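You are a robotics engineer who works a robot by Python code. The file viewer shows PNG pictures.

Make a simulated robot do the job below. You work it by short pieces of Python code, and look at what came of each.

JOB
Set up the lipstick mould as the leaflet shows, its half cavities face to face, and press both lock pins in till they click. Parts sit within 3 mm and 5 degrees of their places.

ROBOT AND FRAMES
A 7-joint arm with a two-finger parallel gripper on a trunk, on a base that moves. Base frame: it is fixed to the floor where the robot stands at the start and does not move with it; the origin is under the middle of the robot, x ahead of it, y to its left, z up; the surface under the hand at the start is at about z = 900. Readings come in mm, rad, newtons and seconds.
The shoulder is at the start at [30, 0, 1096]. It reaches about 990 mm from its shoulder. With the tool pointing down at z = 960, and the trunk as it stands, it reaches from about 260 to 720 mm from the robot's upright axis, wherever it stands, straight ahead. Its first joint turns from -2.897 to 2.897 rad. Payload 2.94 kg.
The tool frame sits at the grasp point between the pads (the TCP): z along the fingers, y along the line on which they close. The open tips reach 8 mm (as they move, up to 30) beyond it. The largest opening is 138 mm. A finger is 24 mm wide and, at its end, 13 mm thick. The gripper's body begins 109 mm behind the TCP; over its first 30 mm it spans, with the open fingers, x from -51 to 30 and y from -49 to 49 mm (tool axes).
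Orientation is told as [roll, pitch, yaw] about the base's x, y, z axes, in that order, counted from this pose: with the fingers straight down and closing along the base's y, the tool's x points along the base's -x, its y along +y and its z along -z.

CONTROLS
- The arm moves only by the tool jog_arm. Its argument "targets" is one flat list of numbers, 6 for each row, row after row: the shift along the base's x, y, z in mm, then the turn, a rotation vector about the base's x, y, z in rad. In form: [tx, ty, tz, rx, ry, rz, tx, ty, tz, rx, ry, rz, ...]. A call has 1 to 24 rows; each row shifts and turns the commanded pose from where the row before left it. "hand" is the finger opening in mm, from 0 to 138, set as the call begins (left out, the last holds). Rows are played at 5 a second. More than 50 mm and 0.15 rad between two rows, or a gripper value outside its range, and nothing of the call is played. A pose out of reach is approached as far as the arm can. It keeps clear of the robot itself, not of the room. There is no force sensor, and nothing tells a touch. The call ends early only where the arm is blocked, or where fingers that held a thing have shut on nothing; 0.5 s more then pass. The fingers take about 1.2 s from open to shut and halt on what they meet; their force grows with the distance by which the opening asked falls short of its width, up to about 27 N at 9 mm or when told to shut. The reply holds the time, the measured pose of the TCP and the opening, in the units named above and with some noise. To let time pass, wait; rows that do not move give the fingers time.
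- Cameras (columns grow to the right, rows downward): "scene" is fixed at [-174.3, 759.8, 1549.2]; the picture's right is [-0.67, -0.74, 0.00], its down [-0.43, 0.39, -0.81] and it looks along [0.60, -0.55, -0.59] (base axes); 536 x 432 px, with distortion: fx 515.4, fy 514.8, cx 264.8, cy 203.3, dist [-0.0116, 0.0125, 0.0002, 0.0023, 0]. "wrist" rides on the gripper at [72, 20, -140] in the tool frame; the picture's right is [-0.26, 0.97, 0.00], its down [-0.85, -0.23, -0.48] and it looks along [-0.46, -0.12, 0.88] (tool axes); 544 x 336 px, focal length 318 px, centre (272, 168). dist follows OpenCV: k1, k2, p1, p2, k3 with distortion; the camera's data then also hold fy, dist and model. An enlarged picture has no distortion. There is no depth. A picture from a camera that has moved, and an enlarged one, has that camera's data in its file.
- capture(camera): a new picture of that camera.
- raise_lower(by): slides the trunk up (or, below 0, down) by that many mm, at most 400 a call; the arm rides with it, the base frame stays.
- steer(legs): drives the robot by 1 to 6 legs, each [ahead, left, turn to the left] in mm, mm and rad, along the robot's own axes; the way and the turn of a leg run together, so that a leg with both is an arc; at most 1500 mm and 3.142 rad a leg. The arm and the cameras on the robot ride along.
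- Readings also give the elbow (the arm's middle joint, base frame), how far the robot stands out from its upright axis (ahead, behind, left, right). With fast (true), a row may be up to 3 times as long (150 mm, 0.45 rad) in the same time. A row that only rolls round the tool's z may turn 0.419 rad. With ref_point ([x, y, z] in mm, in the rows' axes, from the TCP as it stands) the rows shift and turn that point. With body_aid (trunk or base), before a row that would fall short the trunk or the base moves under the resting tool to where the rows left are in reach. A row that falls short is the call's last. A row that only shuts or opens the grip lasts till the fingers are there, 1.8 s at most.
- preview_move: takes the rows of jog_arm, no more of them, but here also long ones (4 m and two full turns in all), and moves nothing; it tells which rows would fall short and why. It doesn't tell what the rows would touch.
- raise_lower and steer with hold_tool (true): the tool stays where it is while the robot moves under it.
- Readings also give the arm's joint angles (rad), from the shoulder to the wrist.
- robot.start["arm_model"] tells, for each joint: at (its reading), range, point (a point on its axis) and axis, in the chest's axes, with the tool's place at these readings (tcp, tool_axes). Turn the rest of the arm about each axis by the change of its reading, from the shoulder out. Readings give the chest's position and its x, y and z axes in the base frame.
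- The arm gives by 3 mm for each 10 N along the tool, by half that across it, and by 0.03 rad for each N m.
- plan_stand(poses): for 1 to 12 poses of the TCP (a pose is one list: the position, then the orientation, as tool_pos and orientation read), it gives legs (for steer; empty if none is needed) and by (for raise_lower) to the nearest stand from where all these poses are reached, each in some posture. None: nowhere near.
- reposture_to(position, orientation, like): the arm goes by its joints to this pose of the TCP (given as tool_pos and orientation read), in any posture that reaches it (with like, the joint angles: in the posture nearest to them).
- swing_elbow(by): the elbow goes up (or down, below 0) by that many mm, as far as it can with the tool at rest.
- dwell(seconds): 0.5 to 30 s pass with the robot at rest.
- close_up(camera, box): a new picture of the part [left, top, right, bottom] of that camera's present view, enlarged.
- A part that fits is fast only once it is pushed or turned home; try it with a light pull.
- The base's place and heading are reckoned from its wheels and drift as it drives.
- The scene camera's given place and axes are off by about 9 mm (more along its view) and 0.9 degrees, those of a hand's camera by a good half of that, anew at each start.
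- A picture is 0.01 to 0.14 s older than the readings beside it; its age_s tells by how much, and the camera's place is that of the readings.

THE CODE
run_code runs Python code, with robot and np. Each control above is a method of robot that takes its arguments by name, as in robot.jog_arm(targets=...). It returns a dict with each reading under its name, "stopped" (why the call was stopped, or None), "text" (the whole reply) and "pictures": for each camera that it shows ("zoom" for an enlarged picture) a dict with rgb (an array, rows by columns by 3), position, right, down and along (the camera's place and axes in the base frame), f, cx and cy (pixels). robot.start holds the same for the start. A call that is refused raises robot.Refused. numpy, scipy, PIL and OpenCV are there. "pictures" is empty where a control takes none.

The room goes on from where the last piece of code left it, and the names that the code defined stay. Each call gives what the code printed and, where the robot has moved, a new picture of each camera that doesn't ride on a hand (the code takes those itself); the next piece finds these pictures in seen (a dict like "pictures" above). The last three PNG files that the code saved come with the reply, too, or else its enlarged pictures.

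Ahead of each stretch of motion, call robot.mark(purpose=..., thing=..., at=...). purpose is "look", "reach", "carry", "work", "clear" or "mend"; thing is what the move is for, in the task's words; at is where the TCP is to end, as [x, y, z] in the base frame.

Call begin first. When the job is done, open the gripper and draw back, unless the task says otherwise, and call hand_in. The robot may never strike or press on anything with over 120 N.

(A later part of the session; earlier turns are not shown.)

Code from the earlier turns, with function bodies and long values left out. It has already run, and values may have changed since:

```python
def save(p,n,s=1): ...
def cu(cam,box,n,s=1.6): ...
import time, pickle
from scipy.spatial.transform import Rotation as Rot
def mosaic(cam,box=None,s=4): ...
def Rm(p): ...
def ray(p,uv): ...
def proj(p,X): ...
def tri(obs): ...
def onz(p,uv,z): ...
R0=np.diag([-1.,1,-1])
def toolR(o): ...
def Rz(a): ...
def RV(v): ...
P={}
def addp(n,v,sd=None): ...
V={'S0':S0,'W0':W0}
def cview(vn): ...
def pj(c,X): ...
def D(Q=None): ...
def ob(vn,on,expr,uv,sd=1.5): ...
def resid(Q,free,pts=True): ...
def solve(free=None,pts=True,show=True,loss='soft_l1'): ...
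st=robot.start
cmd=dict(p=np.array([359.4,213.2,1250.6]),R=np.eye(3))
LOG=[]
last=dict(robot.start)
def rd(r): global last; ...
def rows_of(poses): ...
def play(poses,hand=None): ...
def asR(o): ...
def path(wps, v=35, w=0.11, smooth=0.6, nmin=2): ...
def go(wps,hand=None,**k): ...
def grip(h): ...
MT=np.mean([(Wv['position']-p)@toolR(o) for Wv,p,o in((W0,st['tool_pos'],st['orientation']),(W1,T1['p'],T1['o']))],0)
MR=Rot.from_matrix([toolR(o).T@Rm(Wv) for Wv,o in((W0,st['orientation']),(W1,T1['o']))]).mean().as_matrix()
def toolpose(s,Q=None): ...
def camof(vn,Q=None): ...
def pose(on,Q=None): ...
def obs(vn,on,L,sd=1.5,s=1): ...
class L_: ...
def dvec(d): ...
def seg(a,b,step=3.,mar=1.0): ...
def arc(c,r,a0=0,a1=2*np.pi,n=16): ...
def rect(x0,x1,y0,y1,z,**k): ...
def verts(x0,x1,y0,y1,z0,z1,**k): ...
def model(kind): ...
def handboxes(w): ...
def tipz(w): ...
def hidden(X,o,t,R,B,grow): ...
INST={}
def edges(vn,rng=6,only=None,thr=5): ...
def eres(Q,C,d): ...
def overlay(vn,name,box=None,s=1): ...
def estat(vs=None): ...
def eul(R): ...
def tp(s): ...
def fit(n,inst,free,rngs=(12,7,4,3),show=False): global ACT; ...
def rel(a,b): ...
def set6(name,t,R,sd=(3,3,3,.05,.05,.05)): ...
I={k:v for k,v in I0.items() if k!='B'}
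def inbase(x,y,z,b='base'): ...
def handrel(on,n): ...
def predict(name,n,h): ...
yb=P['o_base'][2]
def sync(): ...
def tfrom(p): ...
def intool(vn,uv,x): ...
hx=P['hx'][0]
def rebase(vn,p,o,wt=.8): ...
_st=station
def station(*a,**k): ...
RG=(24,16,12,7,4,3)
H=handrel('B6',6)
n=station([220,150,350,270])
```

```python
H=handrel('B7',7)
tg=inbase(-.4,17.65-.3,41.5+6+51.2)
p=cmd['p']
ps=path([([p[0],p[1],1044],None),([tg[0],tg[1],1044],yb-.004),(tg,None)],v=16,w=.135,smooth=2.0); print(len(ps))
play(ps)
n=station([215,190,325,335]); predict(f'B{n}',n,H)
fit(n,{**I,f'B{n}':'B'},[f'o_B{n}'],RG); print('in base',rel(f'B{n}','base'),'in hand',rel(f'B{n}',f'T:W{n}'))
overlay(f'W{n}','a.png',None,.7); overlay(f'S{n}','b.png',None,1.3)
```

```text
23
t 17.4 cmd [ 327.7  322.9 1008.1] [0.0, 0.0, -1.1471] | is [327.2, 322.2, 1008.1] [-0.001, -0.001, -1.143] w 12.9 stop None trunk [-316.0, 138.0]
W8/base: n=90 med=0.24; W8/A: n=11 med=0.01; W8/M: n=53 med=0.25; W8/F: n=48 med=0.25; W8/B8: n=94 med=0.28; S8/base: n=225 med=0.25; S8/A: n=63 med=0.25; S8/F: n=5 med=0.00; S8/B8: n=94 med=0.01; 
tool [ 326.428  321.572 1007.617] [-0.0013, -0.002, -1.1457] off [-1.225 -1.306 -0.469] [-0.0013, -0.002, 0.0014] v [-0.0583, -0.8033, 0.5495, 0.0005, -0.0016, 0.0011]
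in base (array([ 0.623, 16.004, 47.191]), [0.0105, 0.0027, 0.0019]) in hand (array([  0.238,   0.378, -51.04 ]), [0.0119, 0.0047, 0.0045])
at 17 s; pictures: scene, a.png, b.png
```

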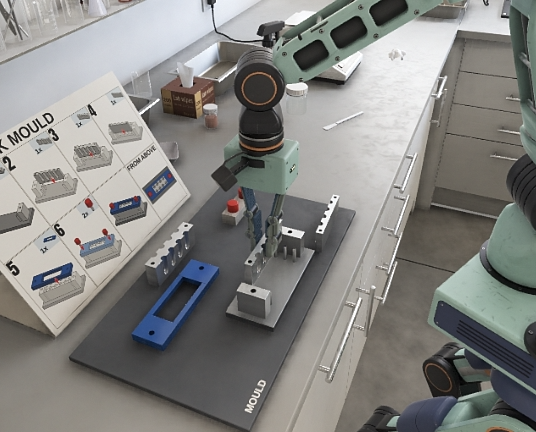

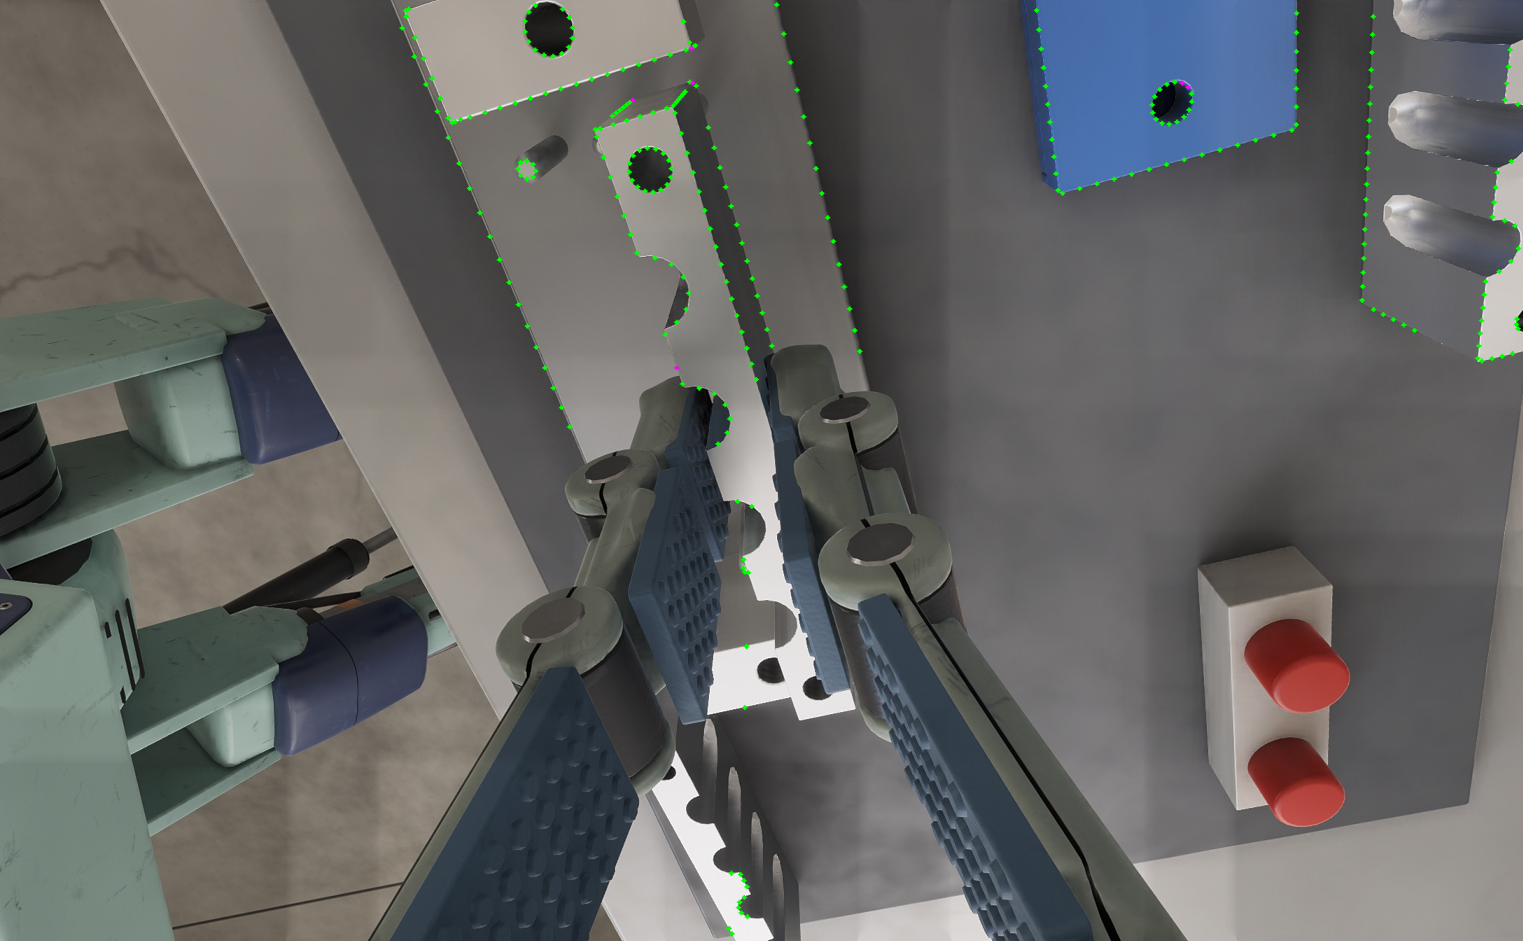

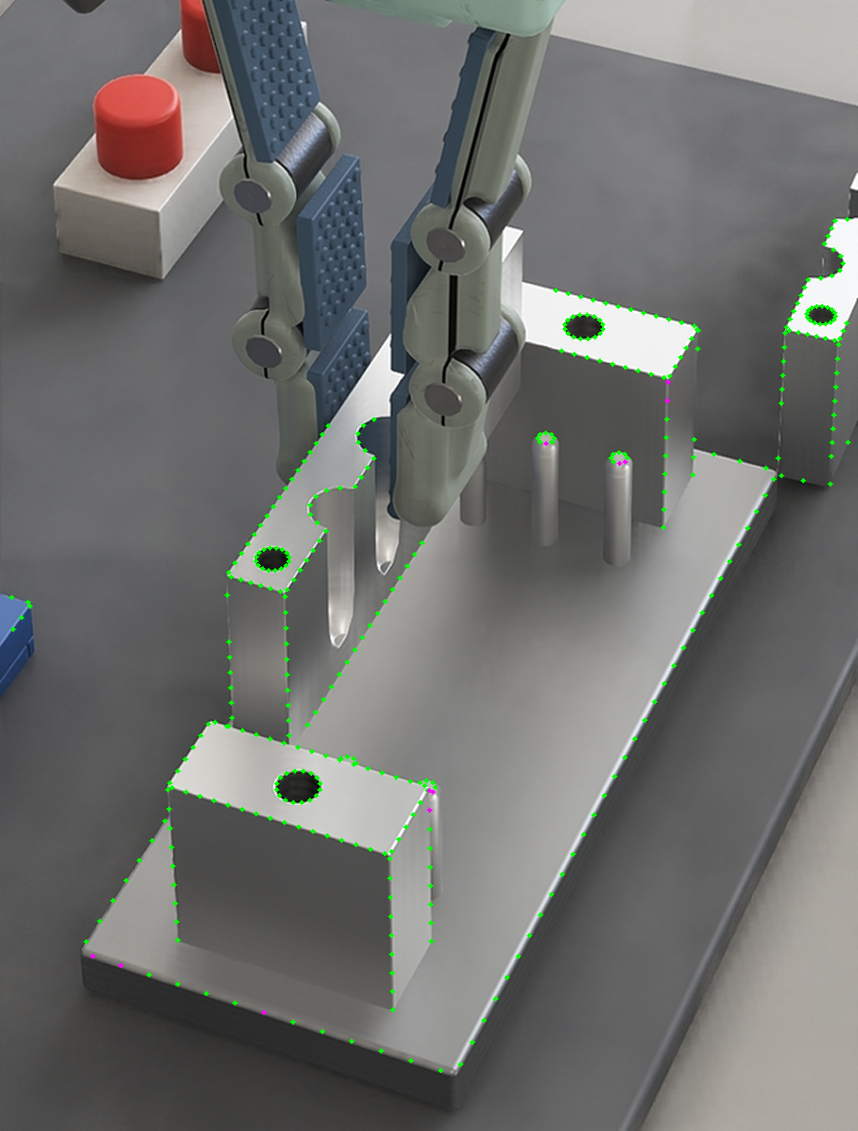

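```python
def rebase_keep(vn,p,o):
    t,R=toolpose(vn); rebase(vn,p,o); t0,Rr=toolpose(vn); P['v_'+vn][:]=np.r_[(t-t0)@Rr,Rot.from_matrix(Rr.T@R).as_rotvec()]
rebase_keep('W0',st['tool_pos'],st['orientation'])
for k in range(1,5): rebase_keep(f'W{k}',LOG[k-1][2],LOG[k-1][3])
P.pop('o_B4',None)
obs('S8','T:W8',{'hx,20.1,hz1-1.5':(263,351),'hx,21.1,hz1-1.5-hl':(252,194),'hx,-20.1,hz1-1.5':(443,399),'hx,-21.1,hz1-1.5-hl':(445,243)},1.5,1.3)
t0=time.time()
for it in range(2):
    solve(show=it==1)
    for v in INST: edges(v,3)
print(time.time()-t0)
print('in base',rel('B8','base'),'in hand',rel('B8','T:W8'))
for k in range(1,9):
    c=V[f'W{k}'].get('cmd'); 
    if c: print(k,tp(f'W{k}')[0]-c[0],np.round(tp(f'W{k}')[1]-eul(c[1]),4).tolist())
overlay('W8','a.png',[500,0,1200,450],1.6)
```

```text
rms 0.2042654645348503 8359
zb=909.32(0.58) pL=63.05(0.13) pH=44.69(0.12) pt=6.38(0.02) mt=11.00(0.05) ph=55.12(0.11) pr=3.37(0.02) bL=98.03(0.20) bW=41.77(0.09) bT=11.13(0.13) po=78.18(0.16) pl=9.98(0.03) pw=24.08(0.06) pz=56.61(0.16) por=4.40(0.04) dz=41.78(0.16) dy=17.71(0.06) fL=91.82(0.20) fW=27.92(0.07) fH=14.60(0.15) wL=47.03(0.14) wW=19.01(0.08) fr=4.57(0.06) rz=39.01(0.70) rr=10.00(10.00) cr=6.32(0.03) cs=24.06(0.06) dr=3.00(10.00) hx=13.35(0.29) hy=14.39(0.18) hl=40.34(0.27) hz0=-28.58(0.53) tl=36.62(0.46) hz1=-7.17(0.58) fw=12.03(0.21) fy=0.56(0.29) dt=1.83(0.03)
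c_scene [0.5641, -8.131, 20.0478, -0.002, -0.0138, 0.0093] +- [1.2085, 0.676, 2.6212, 0.0006, 0.0012, 0.0009]
c_wrist [1.5529, -0.8935, -0.4227, 0.0088, -0.0026, 0.0055] +- [0.2111, 0.2799, 0.647, 0.0009, 0.0011, 0.0012]
fs [-0.0003, -0.0008] +- [0.002, 0.0012]
o_base [312.5751, 315.3754, -1.1423] +- [0.3967, 0.3481, 0.0015]
o_A [346.4735, 141.7517, -1.0883] +- [0.3623, 0.2857, 0.0015]
o_B [437.0003, 176.5838, 0.4261] +- [0.3204, 0.2414, 0.0016]
o_M [476.3209, 411.8343, -1.1422] +- [0.4251, 0.498, 0.0018]
o_F [383.0789, 462.2098, -1.1423] +- [0.475, 0.5767, 0.0016]
o_R1 [523.5888, 202.5402, -0.0] +- [0.704, 0.4484, 0.01]
o_R2 [502.6033, 248.2256, 0.0] +- [0.6844, 0.4905, 0.01]
o_C1 [352.4252, 48.997, -0.0] +- [0.6013, 0.6101, 0.01]
o_C2 [623.5447, 173.0716, -0.0] +- [0.7627, 0.5756, 0.01]
v_W0 [-0.4734, 0.1777, -0.7169, -0.0005, -0.0003, 0.0007] +- [0.3398, 0.3036, 0.5262, 0.001, 0.001, 0.0007]
v_W1 [0.0886, 0.043, 0.2578, -0.0001, 0.0002, -0.001] +- [0.2284, 0.2335, 0.2378, 0.0011, 0.001, 0.0007]
v_W2 [-0.2822, -0.3577, 0.3206, 0.0003, -0.0001, 0.0004] +- [0.2228, 0.2261, 0.2386, 0.0011, 0.001, 0.0007]
v_W3 [-0.2606, -0.3811, 0.377, 0.0003, -0.0002, 0.0005] +- [0.2238, 0.2305, 0.2475, 0.0014, 0.001, 0.0008]
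o_B3 [436.9386, 176.665, 909.4599, -0.0156, 0.0001, 0.4261] +- [0.3444, 0.3035, 0.5913, 0.0041, 0.0023, 0.0024]
v_W4 [0.1748, -0.2823, -0.3918, 0.0006, 0.0004, 0.0003] +- [0.2369, 0.2407, 0.2479, 0.0013, 0.0012, 0.0007]
o_Bb [436.4728, 176.392, 0.4233] +- [0.3265, 0.2487, 0.0022]
v_W5 [-0.3744, 0.3518, -0.4645, -0.0, -0.0005, 0.0001] +- [0.2242, 0.2297, 0.2493, 0.0014, 0.0011, 0.0008]
o_B5 [436.3325, 176.3631, 909.462, 0.0145, -0.0, 0.4231] +- [0.3464, 0.3107, 0.5912, 0.0044, 0.0023, 0.0024]
v_W6 [0.5434, 0.4482, 0.3644, 0.0003, 0.0001, -0.0007] +- [0.2246, 0.2312, 0.247, 0.0015, 0.0011, 0.0008]
o_B6 [436.7423, 176.1244, 915.0776, 0.0111, 0.0005, 0.4227] +- [0.3959, 0.473, 0.5878, 0.0101, 0.0023, 0.0024]
v_W7 [0.5013, 0.4438, 0.2881, 0.0004, 0.0001, -0.0007] +- [0.2245, 0.231, 0.2462, 0.0015, 0.0011, 0.0008]
o_B7 [436.7838, 176.1537, 915.4468, 0.0106, 0.0001, 0.4227] +- [0.4108, 0.5236, 0.5872, 0.0115, 0.0023, 0.0024]
v_W8 [-0.1391, -0.1994, 0.0509, 0.0003, 0.0, 0.0006] +- [0.412, 0.37, 0.2411, 0.0011, 0.0012, 0.0008]
o_B8 [327.464, 321.2866, 956.4757, 0.0106, 0.0012, -1.141] +- [0.4077, 0.388, 0.5947, 0.0027, 0.0041, 0.0023]
24.358790397644043
in base (array([ 0.809, 15.999, 47.151]), [0.0106, 0.0012, 0.0013]) in hand (array([  0.583,   0.278, -51.639]), [0.0117, 0.0017, 0.0042])
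2 [ 0.521 -0.369  0.529] [0.0004, 0.0027, -0.0005]
3 [ 0.508 -0.317  0.371] [0.0006, 0.0026, -0.0008]
4 [ 0.063 -0.71   0.55 ] [-0.0012, 0.0015, -0.0012]
5 [ 0.02  -0.916  0.87 ] [0.0009, -0.0011, -0.0049]
6 [ 0.369 -0.979 -0.327] [0.0005, -0.0009, -0.005]
7 [ 0.41  -0.965 -0.151] [0.0005, -0.001, -0.0049]
8 [-0.641 -1.129  0.029] [-0.0011, -0.0005, 0.0018]
at 17 s; pictures: a.png
```

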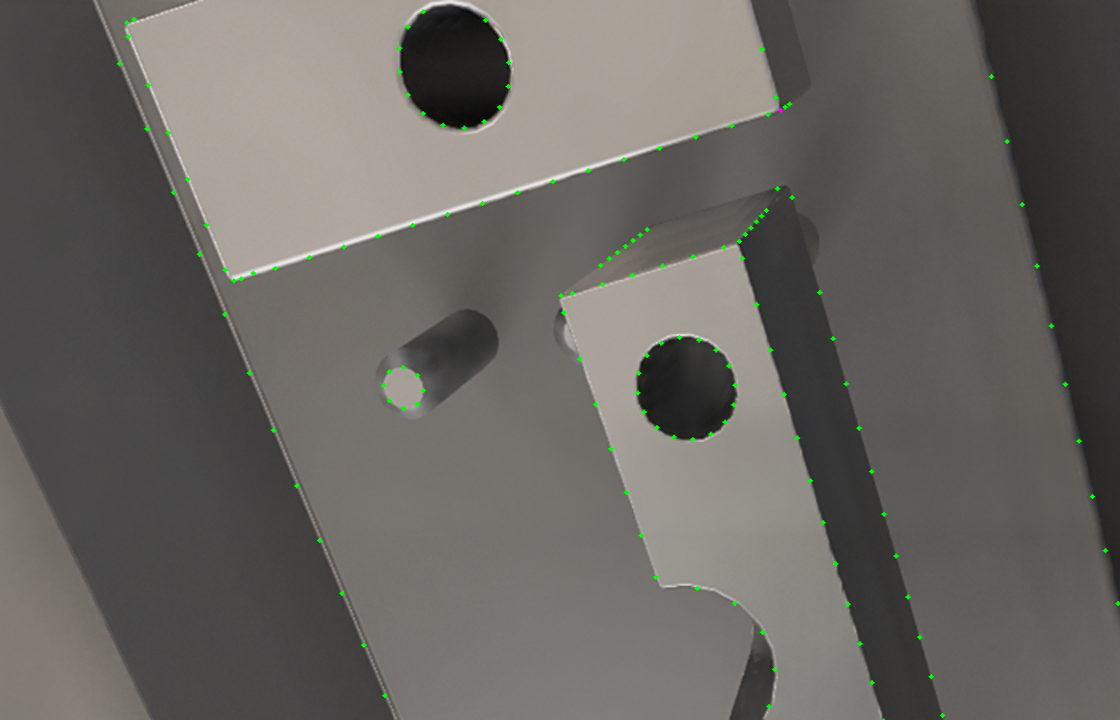

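```python
def dbase(x,y,z): return pose('base')[1]@np.array([x,y,z],float)
H=handrel('B8',8)
go([(cmd['p']+dbase(-.8,1.85,-4),None)],v=2.5)
SB=[215,190,325,335]
def look(kind,others,H,sb=SB,wb=[130,0,544,260],pic=True,rg=RG):
    n=station(sb,wb); nm=f'{kind}{n}'; predict(nm,n,H)
    fit(n,{**others,nm:kind},['o_'+nm],rg); print('in base',rel(nm,'base'),'in hand',rel(nm,f'T:W{n}'))
    overlay(f'W{n}','a.png',None,.6); overlay(f'S{n}','b.png',None,1.0)
    return n
n=look('B',I,H)
```

```text
t 18.4 cmd [ 329.   324.4 1004.1] [0.0, 0.0, -1.1471] | is [328.8, 324.5, 1004.0] [-0.001, -0.001, -1.143] w 12.9 stop None trunk [-316.0, 138.0]
W9/base: n=106 med=0.29; W9/M: n=51 med=0.24; W9/F: n=48 med=0.01; W9/B9: n=96 med=0.25; S9/base: n=224 med=0.25; S9/A: n=64 med=0.00; S9/F: n=5 med=0.00; S9/B9: n=88 med=0.03; 
tool [ 328.264  323.553 1004.298] [0.0001, -0.0007, -1.1448] off [-0.739 -0.821  0.212] [0.0001, -0.0007, 0.0022] v [-0.4808, -0.5954, -0.2495, -0.0001, -0.0006, 0.0009]
in base (array([-0.381, 17.964, 43.474]), [0.0118, 0.0022, 0.0013]) in hand (array([  0.5  ,   0.292, -51.5  ]), [0.0117, 0.0029, 0.0038])
at 18 s; pictures: scene, a.png, b.png
```

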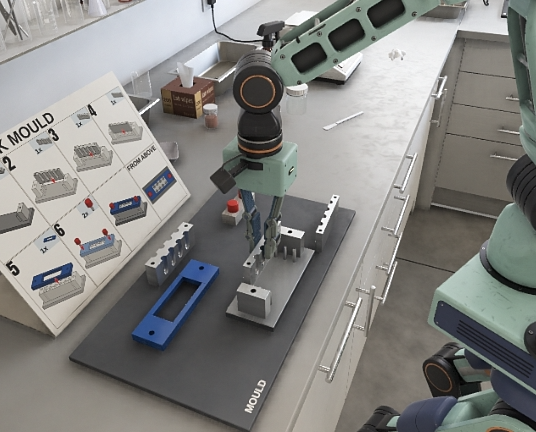

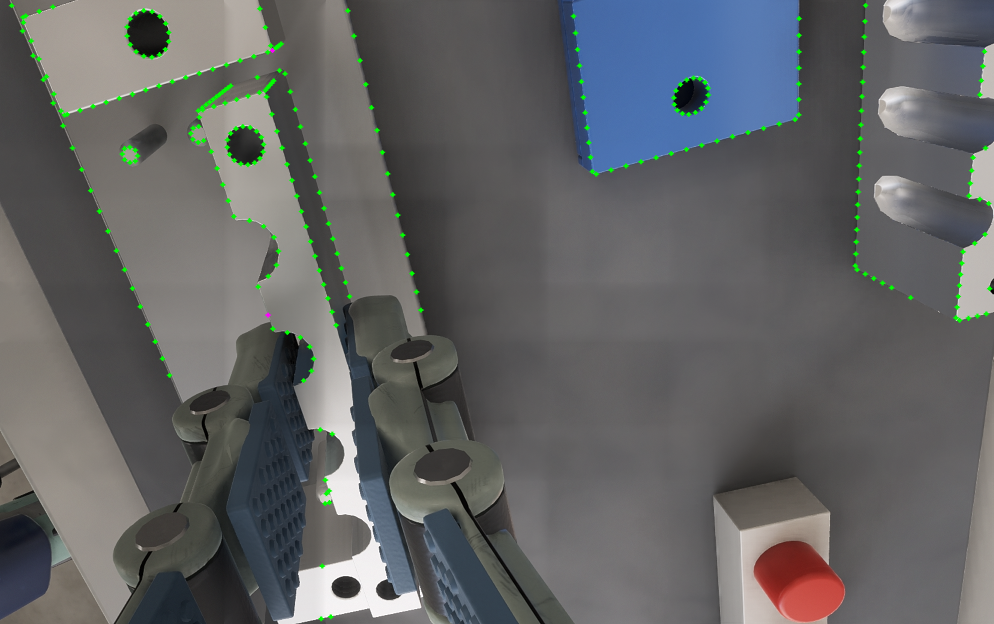

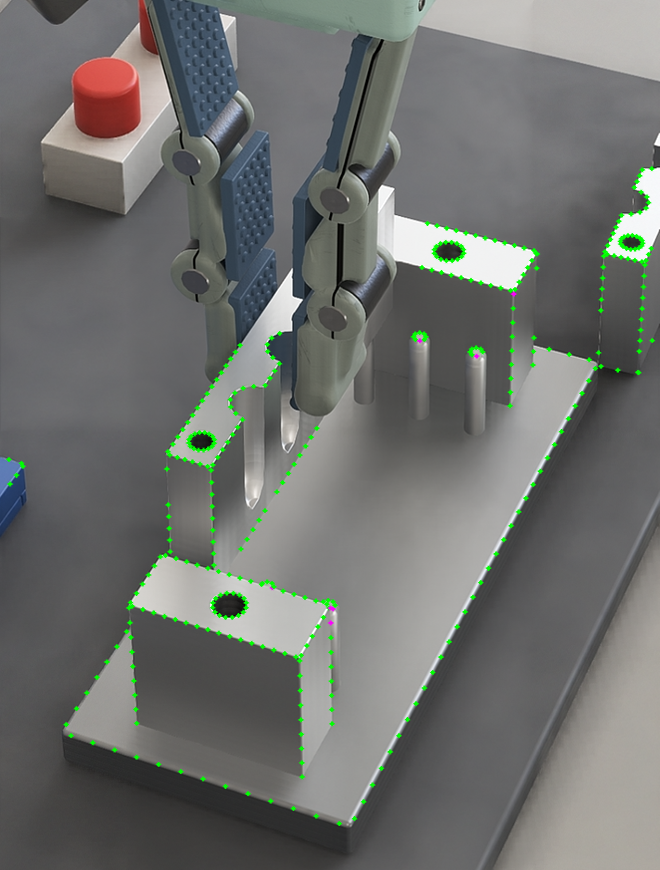

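```python
H=handrel('B9',9)
go([(cmd['p']+dbase(.3,-.05,-10),None)],v=3)
n=look('B',I,H)
q,a=rel(f'B{n}','base')
if q[2]<34.5 and abs(a[1])<.012:
    go([(cmd['p']+dbase(0,0,11.3-q[2]-.8),None)],v=4,smooth=1.)
    n=look('B',I,H)
```

```text
t 19.6 cmd [329.1 324.1 994.1] [0.0, 0.0, -1.1471] | is [327.6, 324.2, 994.5] [-0.003, -0.003, -1.145] w 12.9 stop None trunk [-316.0, 138.0]
W10/base: n=103 med=0.27; W10/M: n=32 med=0.12; W10/F: n=48 med=0.14; W10/B10: n=86 med=0.24; S10/base: n=222 med=0.25; S10/A: n=62 med=0.00; S10/F: n=5 med=0.00; S10/B10: n=79 med=0.23; 
tool [328.52  323.783 994.244] [-0.0012, -0.0015, -1.1454] off [-0.563 -0.297  0.158] [-0.0012, -0.0015, 0.0017] v [-0.5351, 0.4952, 0.1612, -0.002, -0.0004, 0.0001]
in base (array([-0.434, 18.165, 33.386]), [0.0089, 0.0007, -0.0002]) in hand (array([  0.512,   0.232, -51.534]), [0.0101, 0.0022, 0.0028])
t 21.4 cmd [329.1 324.1 971.2] [0.0, 0.0, -1.1471] | is [328.9, 323.2, 972.7] [-0.001, -0.001, -1.143] w 12.9 stop None trunk [-316.0, 138.0]
W11/base: n=84 med=0.25; W11/M: n=20 med=0.01; W11/F: n=48 med=0.25; W11/B11: n=86 med=0.25; S11/base: n=202 med=0.25; S11/A: n=62 med=0.00; S11/F: n=5 med=0.00; S11/B11: n=70 med=0.25; 
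tool [328.868 323.104 972.855] [-0.0001, -0.001, -1.1449] off [-0.214 -0.976  1.655] [-0.0001, -0.001, 0.0022] v [-0.1743, 0.0343, -0.0745, -0.001, -0.0001, 0.0002]
in base (array([ 0.333, 18.179, 12.003]), [0.0062, 0.0005, 0.0003]) in hand (array([  0.54 ,   0.157, -51.528]), [0.0064, 0.0015, 0.0028])
at 21 s; pictures: scene, a.png, b.png
```

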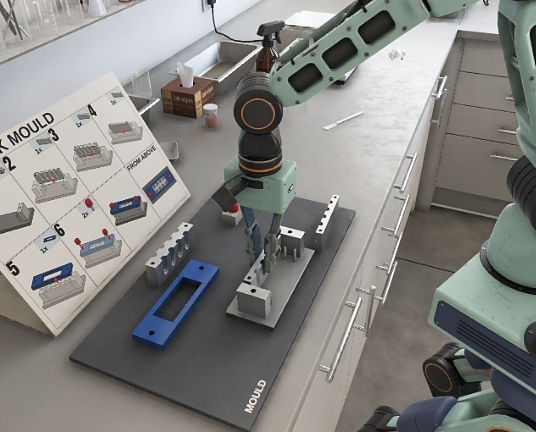

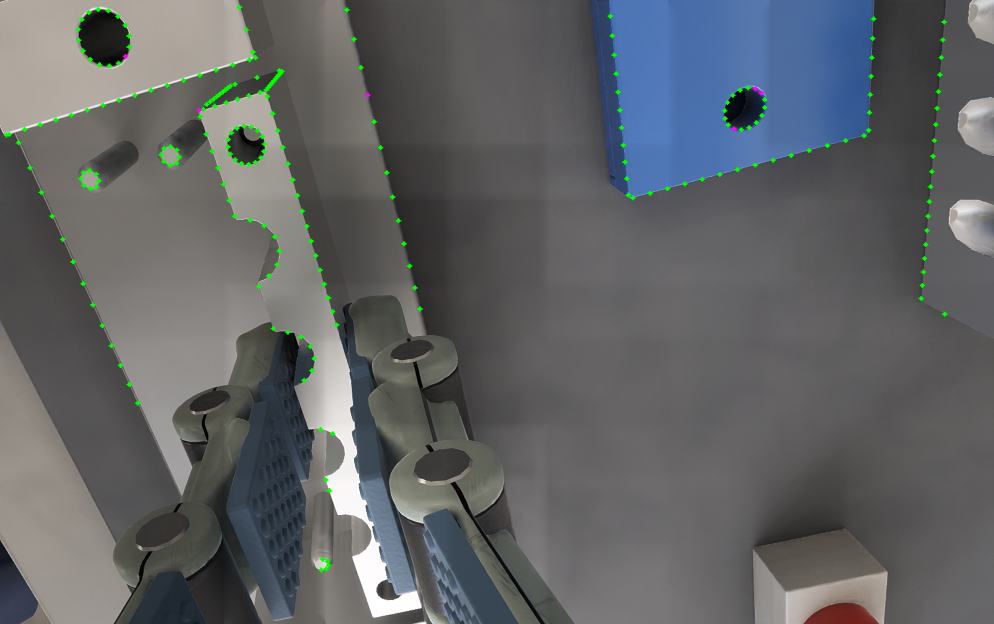

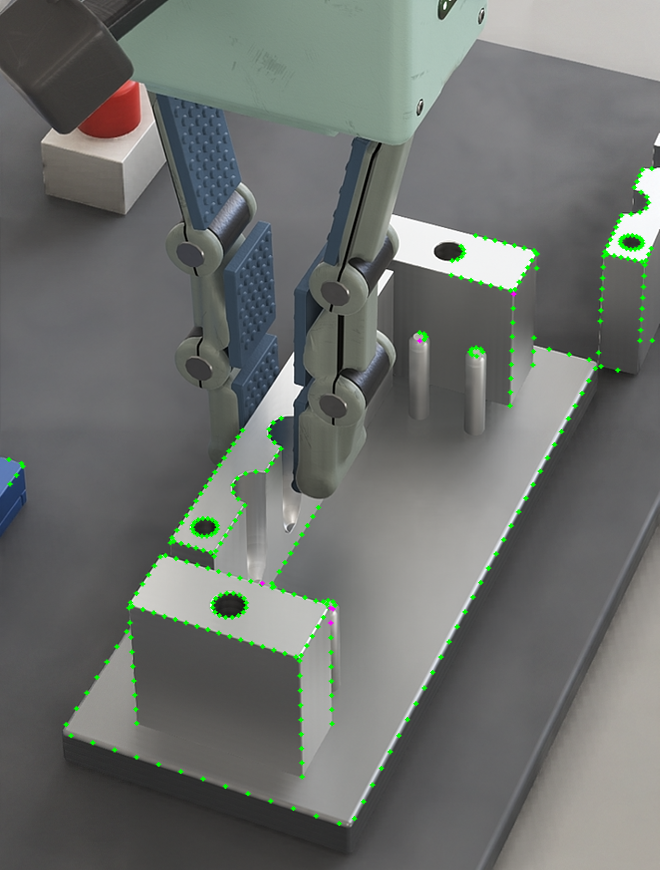

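```python
robot.mark(purpose='clear',thing='first side plate',at=(cmd['p']+[0,0,45]).tolist())
grip(42)
m=P['o_M']; tgM=np.array([m[0],m[1],P['zb'][0]+P['pH'][0]-7.5+28.7])
robot.mark(purpose='reach',thing='middle plate of the mould',at=tgM.tolist())
p=cmd['p']
go([([p[0],p[1],1022],None),([m[0],m[1]+.8,1018],m[2]-.002),(tgM+[0,.8,10],None)],v=28,smooth=1.)
n=station([130,170,325,335]); set6('Bs',*pose('B11'))
I1={**I,'Bs':'B'}
fit(n,I1,['o_Bs'],RG); print('B in base',rel('Bs','base'),'tool in M',rel(f'T:W{n}','M'))
overlay(f'W{n}','a.png',None,.6); overlay(f'S{n}','b.png',None,1.0)
```

```text
t 22.2 cmd [329.1 324.1 971.2] [0.0, 0.0, -1.1471] | is [328.9, 323.6, 972.3] [-0.001, -0.001, -1.148] w 42.3 stop None trunk [-316.0, 138.0]
t 25.1 cmd [476.3 412.6 985.2] [0.0, 0.0, -1.1442] | is [475.1, 412.3, 984.9] [-0.001, -0.002, -1.148] w 42.3 stop None trunk [-316.0, 138.0]
W12/base: n=59 med=0.53; W12/M: n=172 med=0.24; W12/F: n=109 med=0.49; W12/Bs: n=88 med=0.01; S12/base: n=238 med=0.25; S12/A: n=61 med=0.00; S12/M: n=133 med=0.25; S12/F: n=194 med=0.00; S12/Bs: n=161 med=0.00; 
tool [476.09  412.087 986.005] [-0.001, 0.0003, -1.1484] off [-0.231 -0.548  0.795] [-0.001, 0.0003, -0.0041] v [-0.6468, 0.9054, -1.197, -0.0004, 0.0012, 0.0003]
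B in base (array([ 0.24 , 18.104, 12.062]), [-0.0006, -0.0002, -0.0]) tool in M (array([-0.326, -0.105, 76.681]), [-0.001, 0.0003, -0.0061])
at 25 s; pictures: scene, a.png, b.png
```

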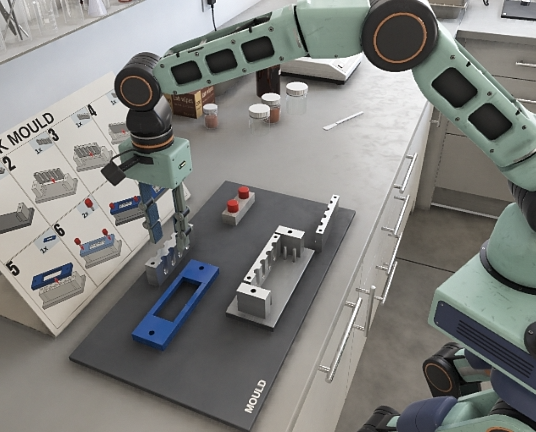

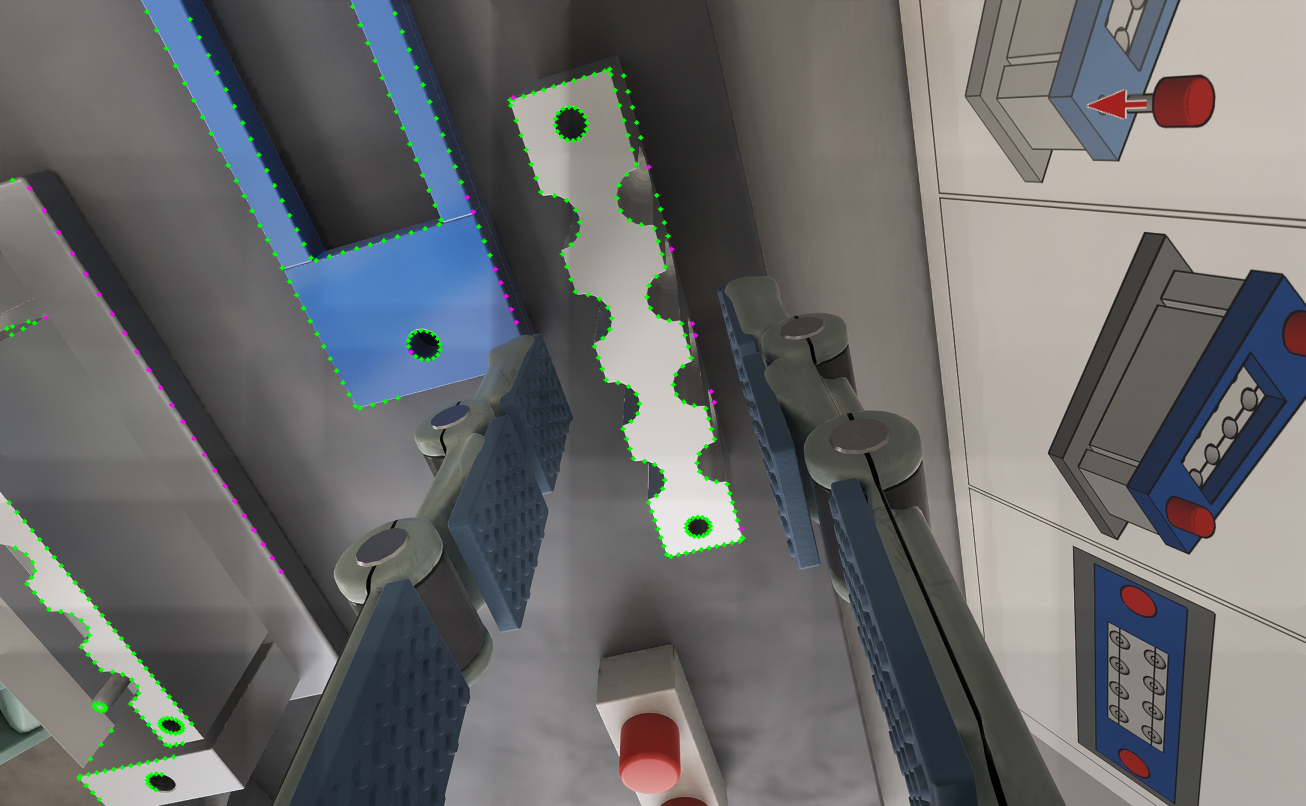

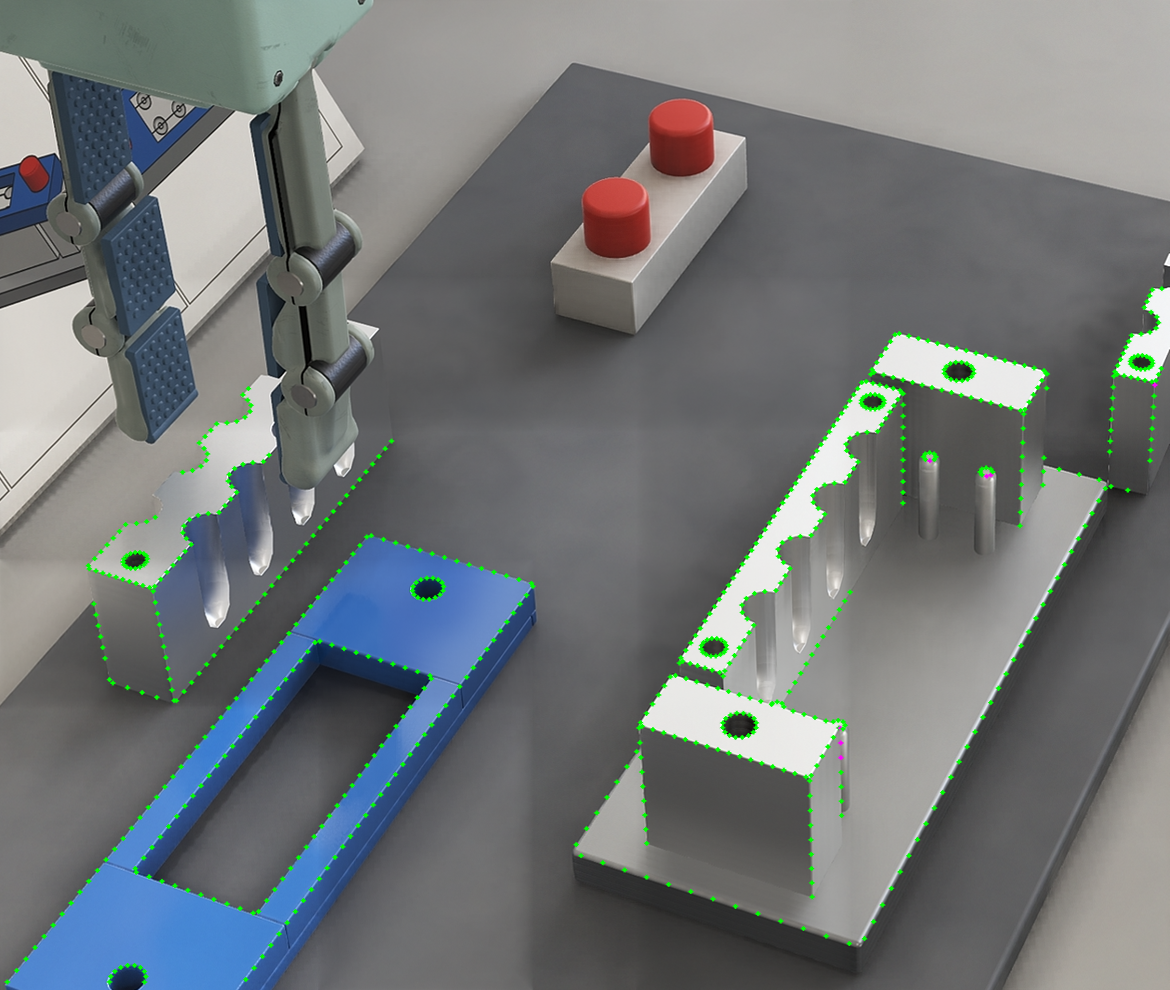

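```python
go([(cmd['p']+dbase(.3,.1,-10.9),eul(cmd['R'])[2]+.006)],v=5)
def still(k): return [(cmd['p'].copy(),cmd['R'].copy())]*k
grip(0); rd(robot.dwell(seconds=1.0))
robot.mark(purpose='carry',thing='middle plate onto the middle dowels',at=inbase(0,0,56.7+29.5).tolist())
go([(cmd['p']+[0,0,5],None)],v=2)
n=station([130,170,230,300]); set6(f'M{n}',pose('M')[0]+[0,0,3.5],pose('M')[1])
I2={k:v for k,v in I1.items() if k!='M'}
fit(n,{**I2,f'M{n}':'M'},[f'o_M{n}'],RG); print('moved',rel(f'M{n}','M'),'in hand',rel(f'M{n}',f'T:W{n}'))
overlay(f'W{n}','a.png',None,.55); overlay(f'S{n}','b.png',None,1.2)
```

```text
t 26.2 cmd [476.5 412.4 974.3] [0.0, 0.0, -1.1382] | is [476.1, 412.3, 973.9] [0.0, 0.001, -1.137] w 42.3 stop None trunk [-316.0, 138.0]
t 26.9 cmd [476.5 412.4 974.3] [0.0, 0.0, -1.1382] | is [476.1, 412.4, 973.9] [0.0, 0.001, -1.137] w 22.0 stop None trunk [-316.0, 138.0]
t 27.9 cmd [476.5 412.4 974.3] [0.0, 0.0, -1.1382] | is [476.1, 412.4, 973.9] [0.0, 0.001, -1.137] w 22.0 stop None trunk [-316.0, 138.0]
t 28.8 cmd [476.5 412.4 979.3] [0.0, 0.0, -1.1382] | is [476.6, 413.7, 978.6] [0.0, 0.001, -1.137] w 22.0 stop None trunk [-316.0, 138.0]
W13/base: n=55 med=0.76; W13/F: n=113 med=0.51; W13/Bs: n=79 med=0.01; W13/M13: n=111 med=0.25; S13/F: n=110 med=0.25; S13/M13: n=128 med=0.22; 
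tool [476.125 412.475 978.195] [-0.0003, 0.0007, -1.1391] off [-0.412  0.072 -1.115] [-0.0003, 0.0007, -0.0009] v [-0.8155, -0.5193, 0.2515, 0.0003, 0.0003, 0.0009]
moved (array([-0.063,  0.102,  3.554]), [0.0008, -0.0013, 0.0005]) in hand (array([  0.645,   0.031, -65.316]), [0.0011, -0.002, -0.0026])
at 29 s; pictures: scene, a.png, b.png
```

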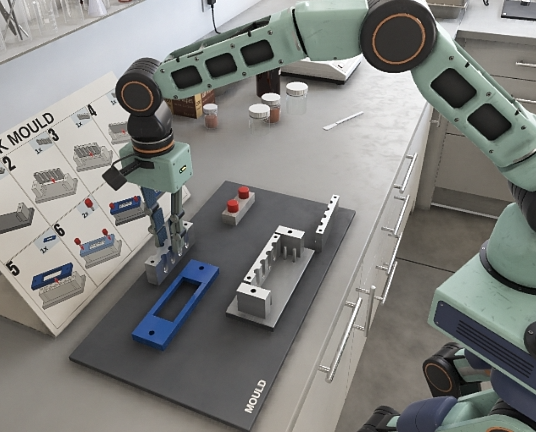

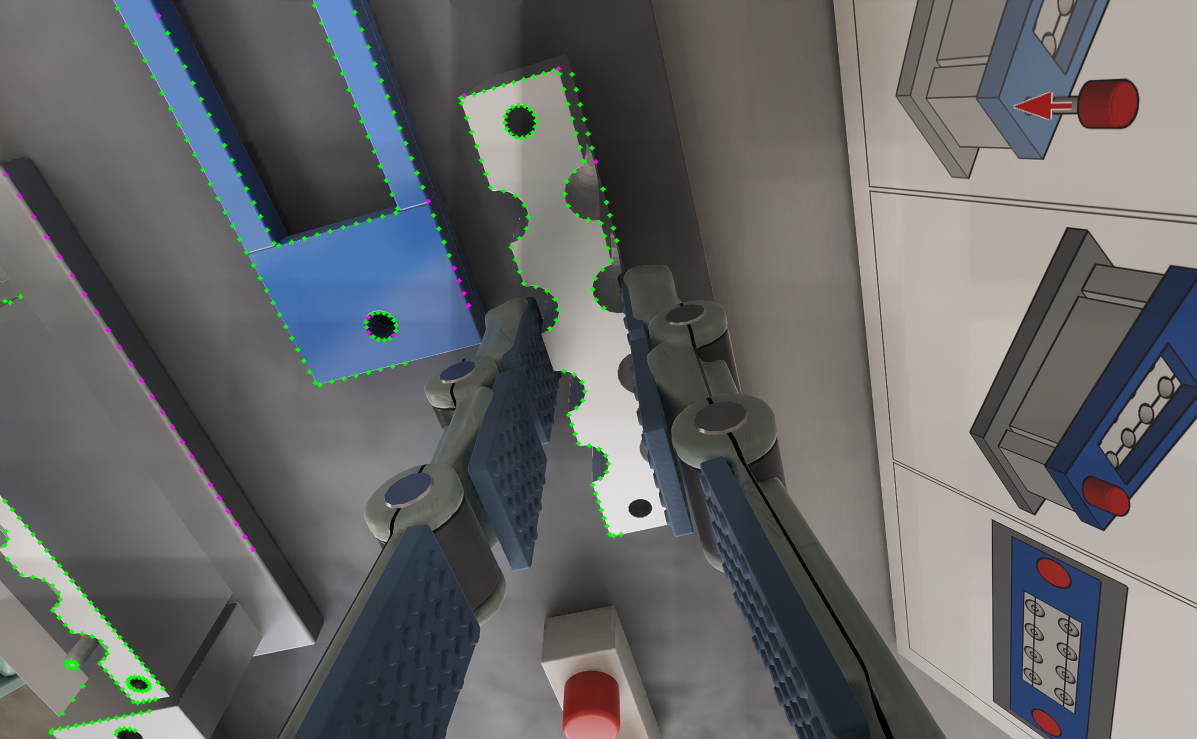

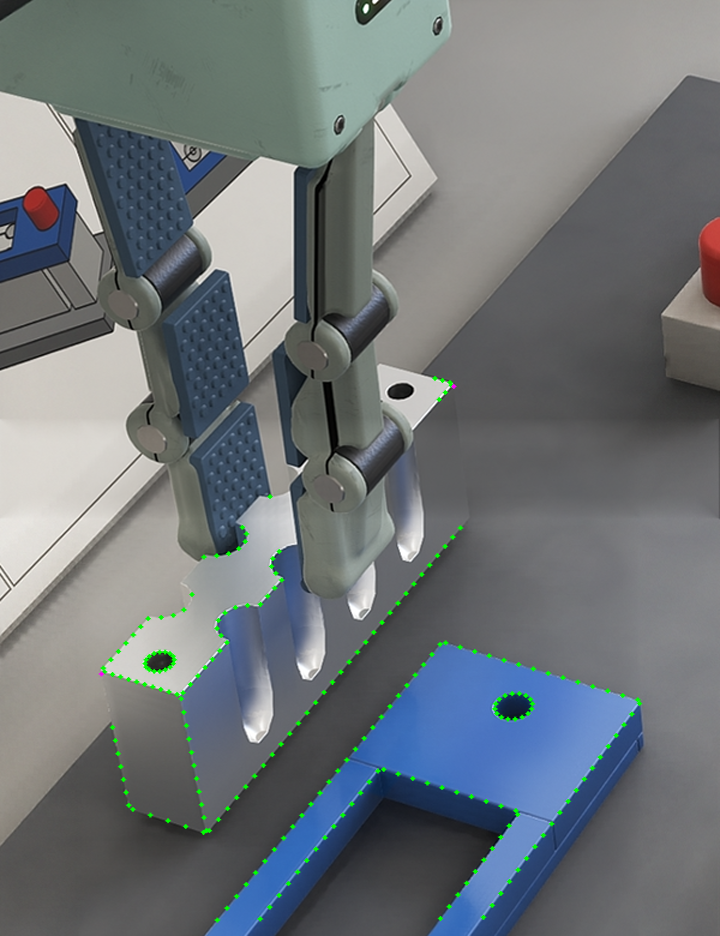

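```python
H=handrel('M13',13)
tg=inbase(-.65-.4,-.4+.7,62+65.3); p=cmd['p']
ps=path([([p[0],p[1],1026],None),([p[0]-45,p[1]-26,1058],None),([tg[0],tg[1],1058],-1.139),(tg,None)],v=15,smooth=2.0); print(len(ps))
for q,R in ps[-8:]: print(((q-pose('base')[0])@pose('base')[1]-[0,0,65.3]).round(1),end=' ')
play(ps)
n=look('M',I2,H)
```

```text
22
[-6.4 52.8 83.4] [-4.9 38.  83.4] [-3.5 23.7 82.9] [-2.3 12.5 79.2] [-1.5  5.  74.1] [-1.1  1.  68.9] [-1.   0.3 64. ] [-1.   0.3 62. ] t 33.5 cmd [ 312.4  316.5 1036.6] [0.0, 0.0, -1.139] | is [311.7, 316.6, 1036.8] [0.0, -0.001, -1.137] w 22.0 stop None trunk [-316.0, 138.0]
W14/base: n=79 med=0.48; W14/A: n=36 med=0.23; W14/F: n=46 med=0.26; W14/Bs: n=91 med=0.50; W14/M14: n=110 med=0.43; S14/base: n=184 med=0.25; S14/A: n=61 med=0.00; S14/F: n=5 med=0.00; S14/Bs: n=31 med=0.00; S14/M14: n=114 med=0.25; 
tool [ 311.641  316.158 1036.784] [-0.0009, -0.0009, -1.1391] off [-0.77  -0.297  0.16 ] [-0.0009, -0.0009, -0.0001] v [-0.5667, 0.0296, 0.1518, -0.0001, -0.0009, 0.0004]
in base (array([-0.659, -0.542, 62.604]), [-0.001, 0.0015, 0.0007]) in hand (array([  0.384,   0.038, -64.856]), [-0.0001, 0.0024, -0.0025])
at 34 s; pictures: scene, a.png, b.png
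```

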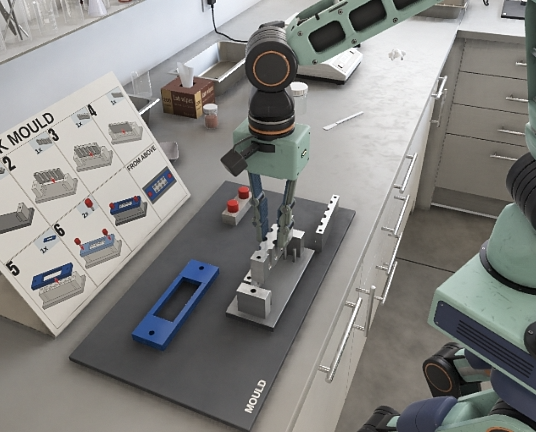

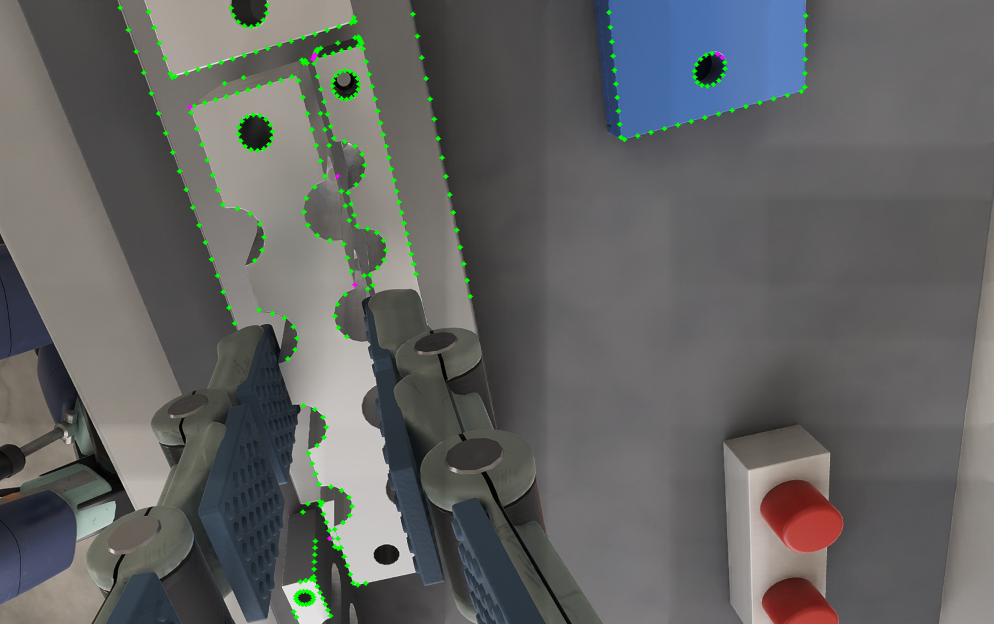

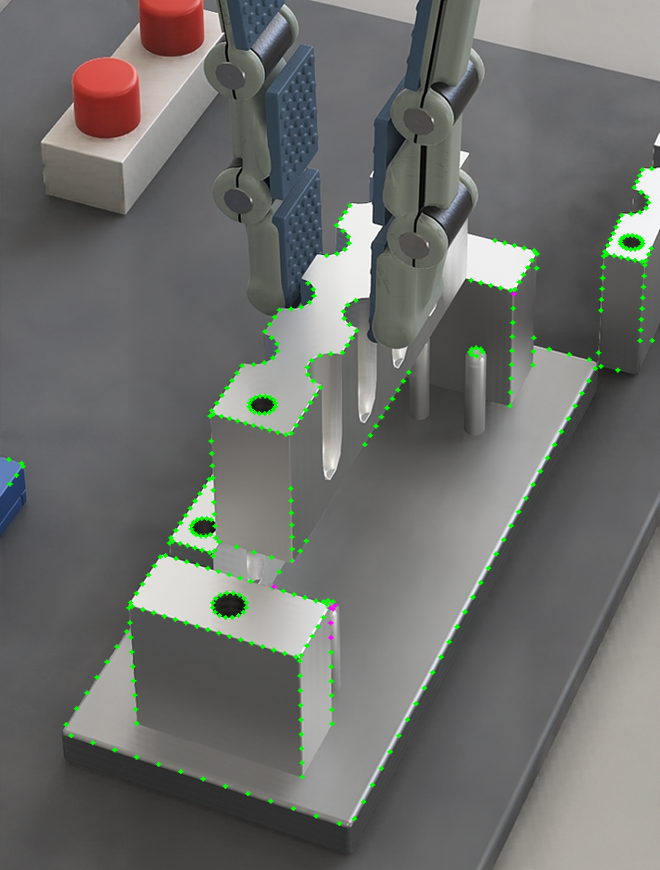

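```python
H=handrel('M14',14)
go([(cmd['p']+dbase(.55,.25,-19),None)],v=5)
n=look('M',I2,H)
```

```text
t 35.1 cmd [ 312.9  316.1 1017.6] [0.0, 0.0, -1.139] | is [312.1, 316.9, 1017.5] [0.0, 0.001, -1.137] w 22.0 stop None trunk [-316.0, 138.0]
W15/base: n=82 med=0.48; W15/A: n=11 med=0.22; W15/F: n=46 med=0.27; W15/Bs: n=85 med=0.51; W15/M15: n=103 med=0.46; S15/base: n=179 med=0.25; S15/A: n=62 med=0.00; S15/F: n=5 med=0.00; S15/Bs: n=26 med=0.00; S15/M15: n=116 med=0.01; 
tool [ 312.374  315.793 1017.091] [-0.0002, -0.0015, -1.1392] off [-0.494 -0.266 -0.533] [-0.0002, -0.0015, -0.0002] v [-0.7101, -0.0777, 0.3379, -0.0002, -0.0013, 0.0009]
in base (array([-0.039,  0.109, 42.991]), [0.001, 0.0014, 0.0005]) in hand (array([  0.327,   0.13 , -64.777]), [0.0011, 0.0029, -0.0026])
at 35 s; pictures: scene, a.png, b.png
```

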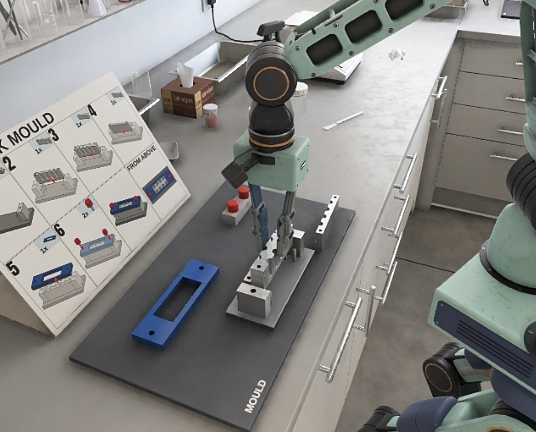

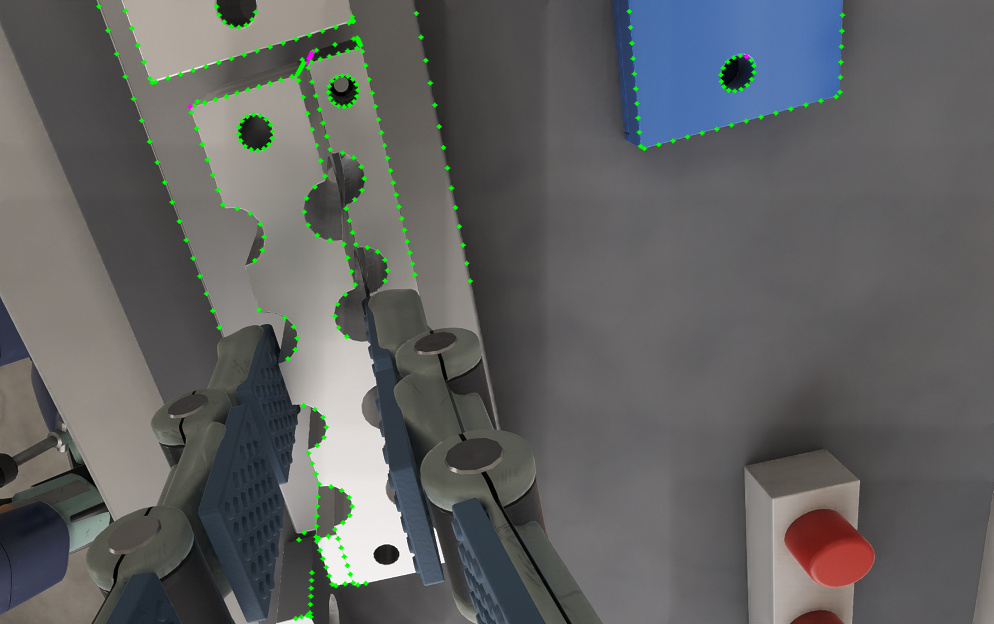

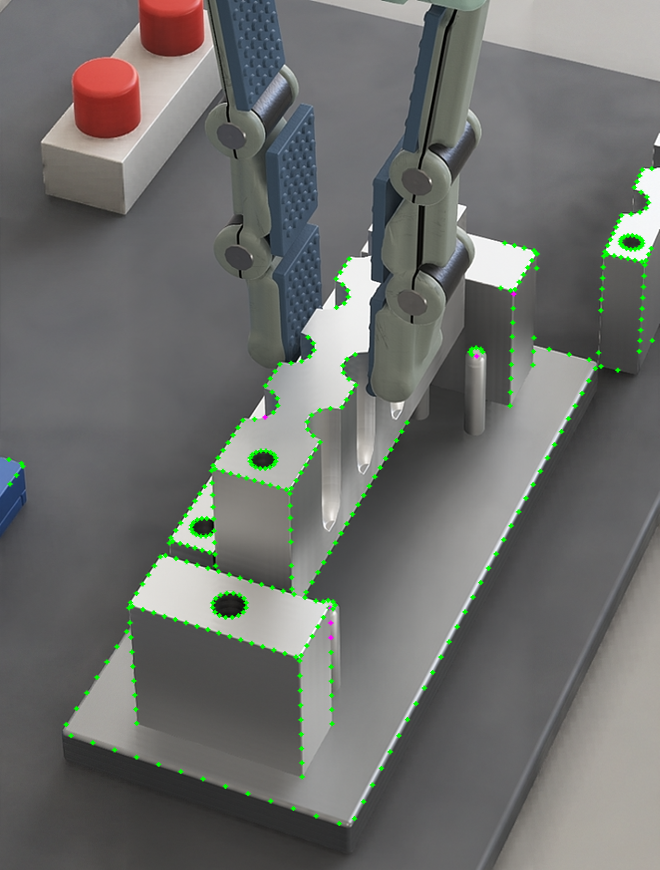

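```python
H=handrel('M15',15)
go([(cmd['p']+dbase(0,0,-21.2),None)],v=4)
n=look('M',I2,H); save(V[f'S{n}']['rgb'][200:600,120:520],'b.png',2.2)
```

```text
t 36.9 cmd [312.9 316.1 996.4] [0.0, 0.0, -1.139] | is [313.2, 317.2, 995.9] [0.0, 0.001, -1.137] w 22.0 stop None trunk [-316.0, 138.0]
W16/base: n=91 med=0.47; W16/A: n=3 med=0.47; W16/F: n=46 med=0.24; W16/Bs: n=74 med=0.76; W16/M16: n=105 med=0.26; S16/base: n=172 med=0.25; S16/A: n=61 med=0.00; S16/F: n=5 med=0.00; S16/Bs: n=56 med=0.00; S16/M16: n=101 med=0.13; 
tool [312.368 315.868 995.983] [0.0004, -0.001, -1.1392] off [-0.5   -0.191 -0.442] [0.0004, -0.001, -0.0002] v [-0.7436, -0.7765, 0.0348, -0.0007, -0.0012, 0.0002]
in base (array([-0.071,  0.11 , 21.777]), [0.0004, 0.0007, 0.0007]) in hand (array([  0.395,   0.068, -64.882]), [0.0, 0.0018, -0.0025])
at 37 s; pictures: scene, a.png, b.png
```

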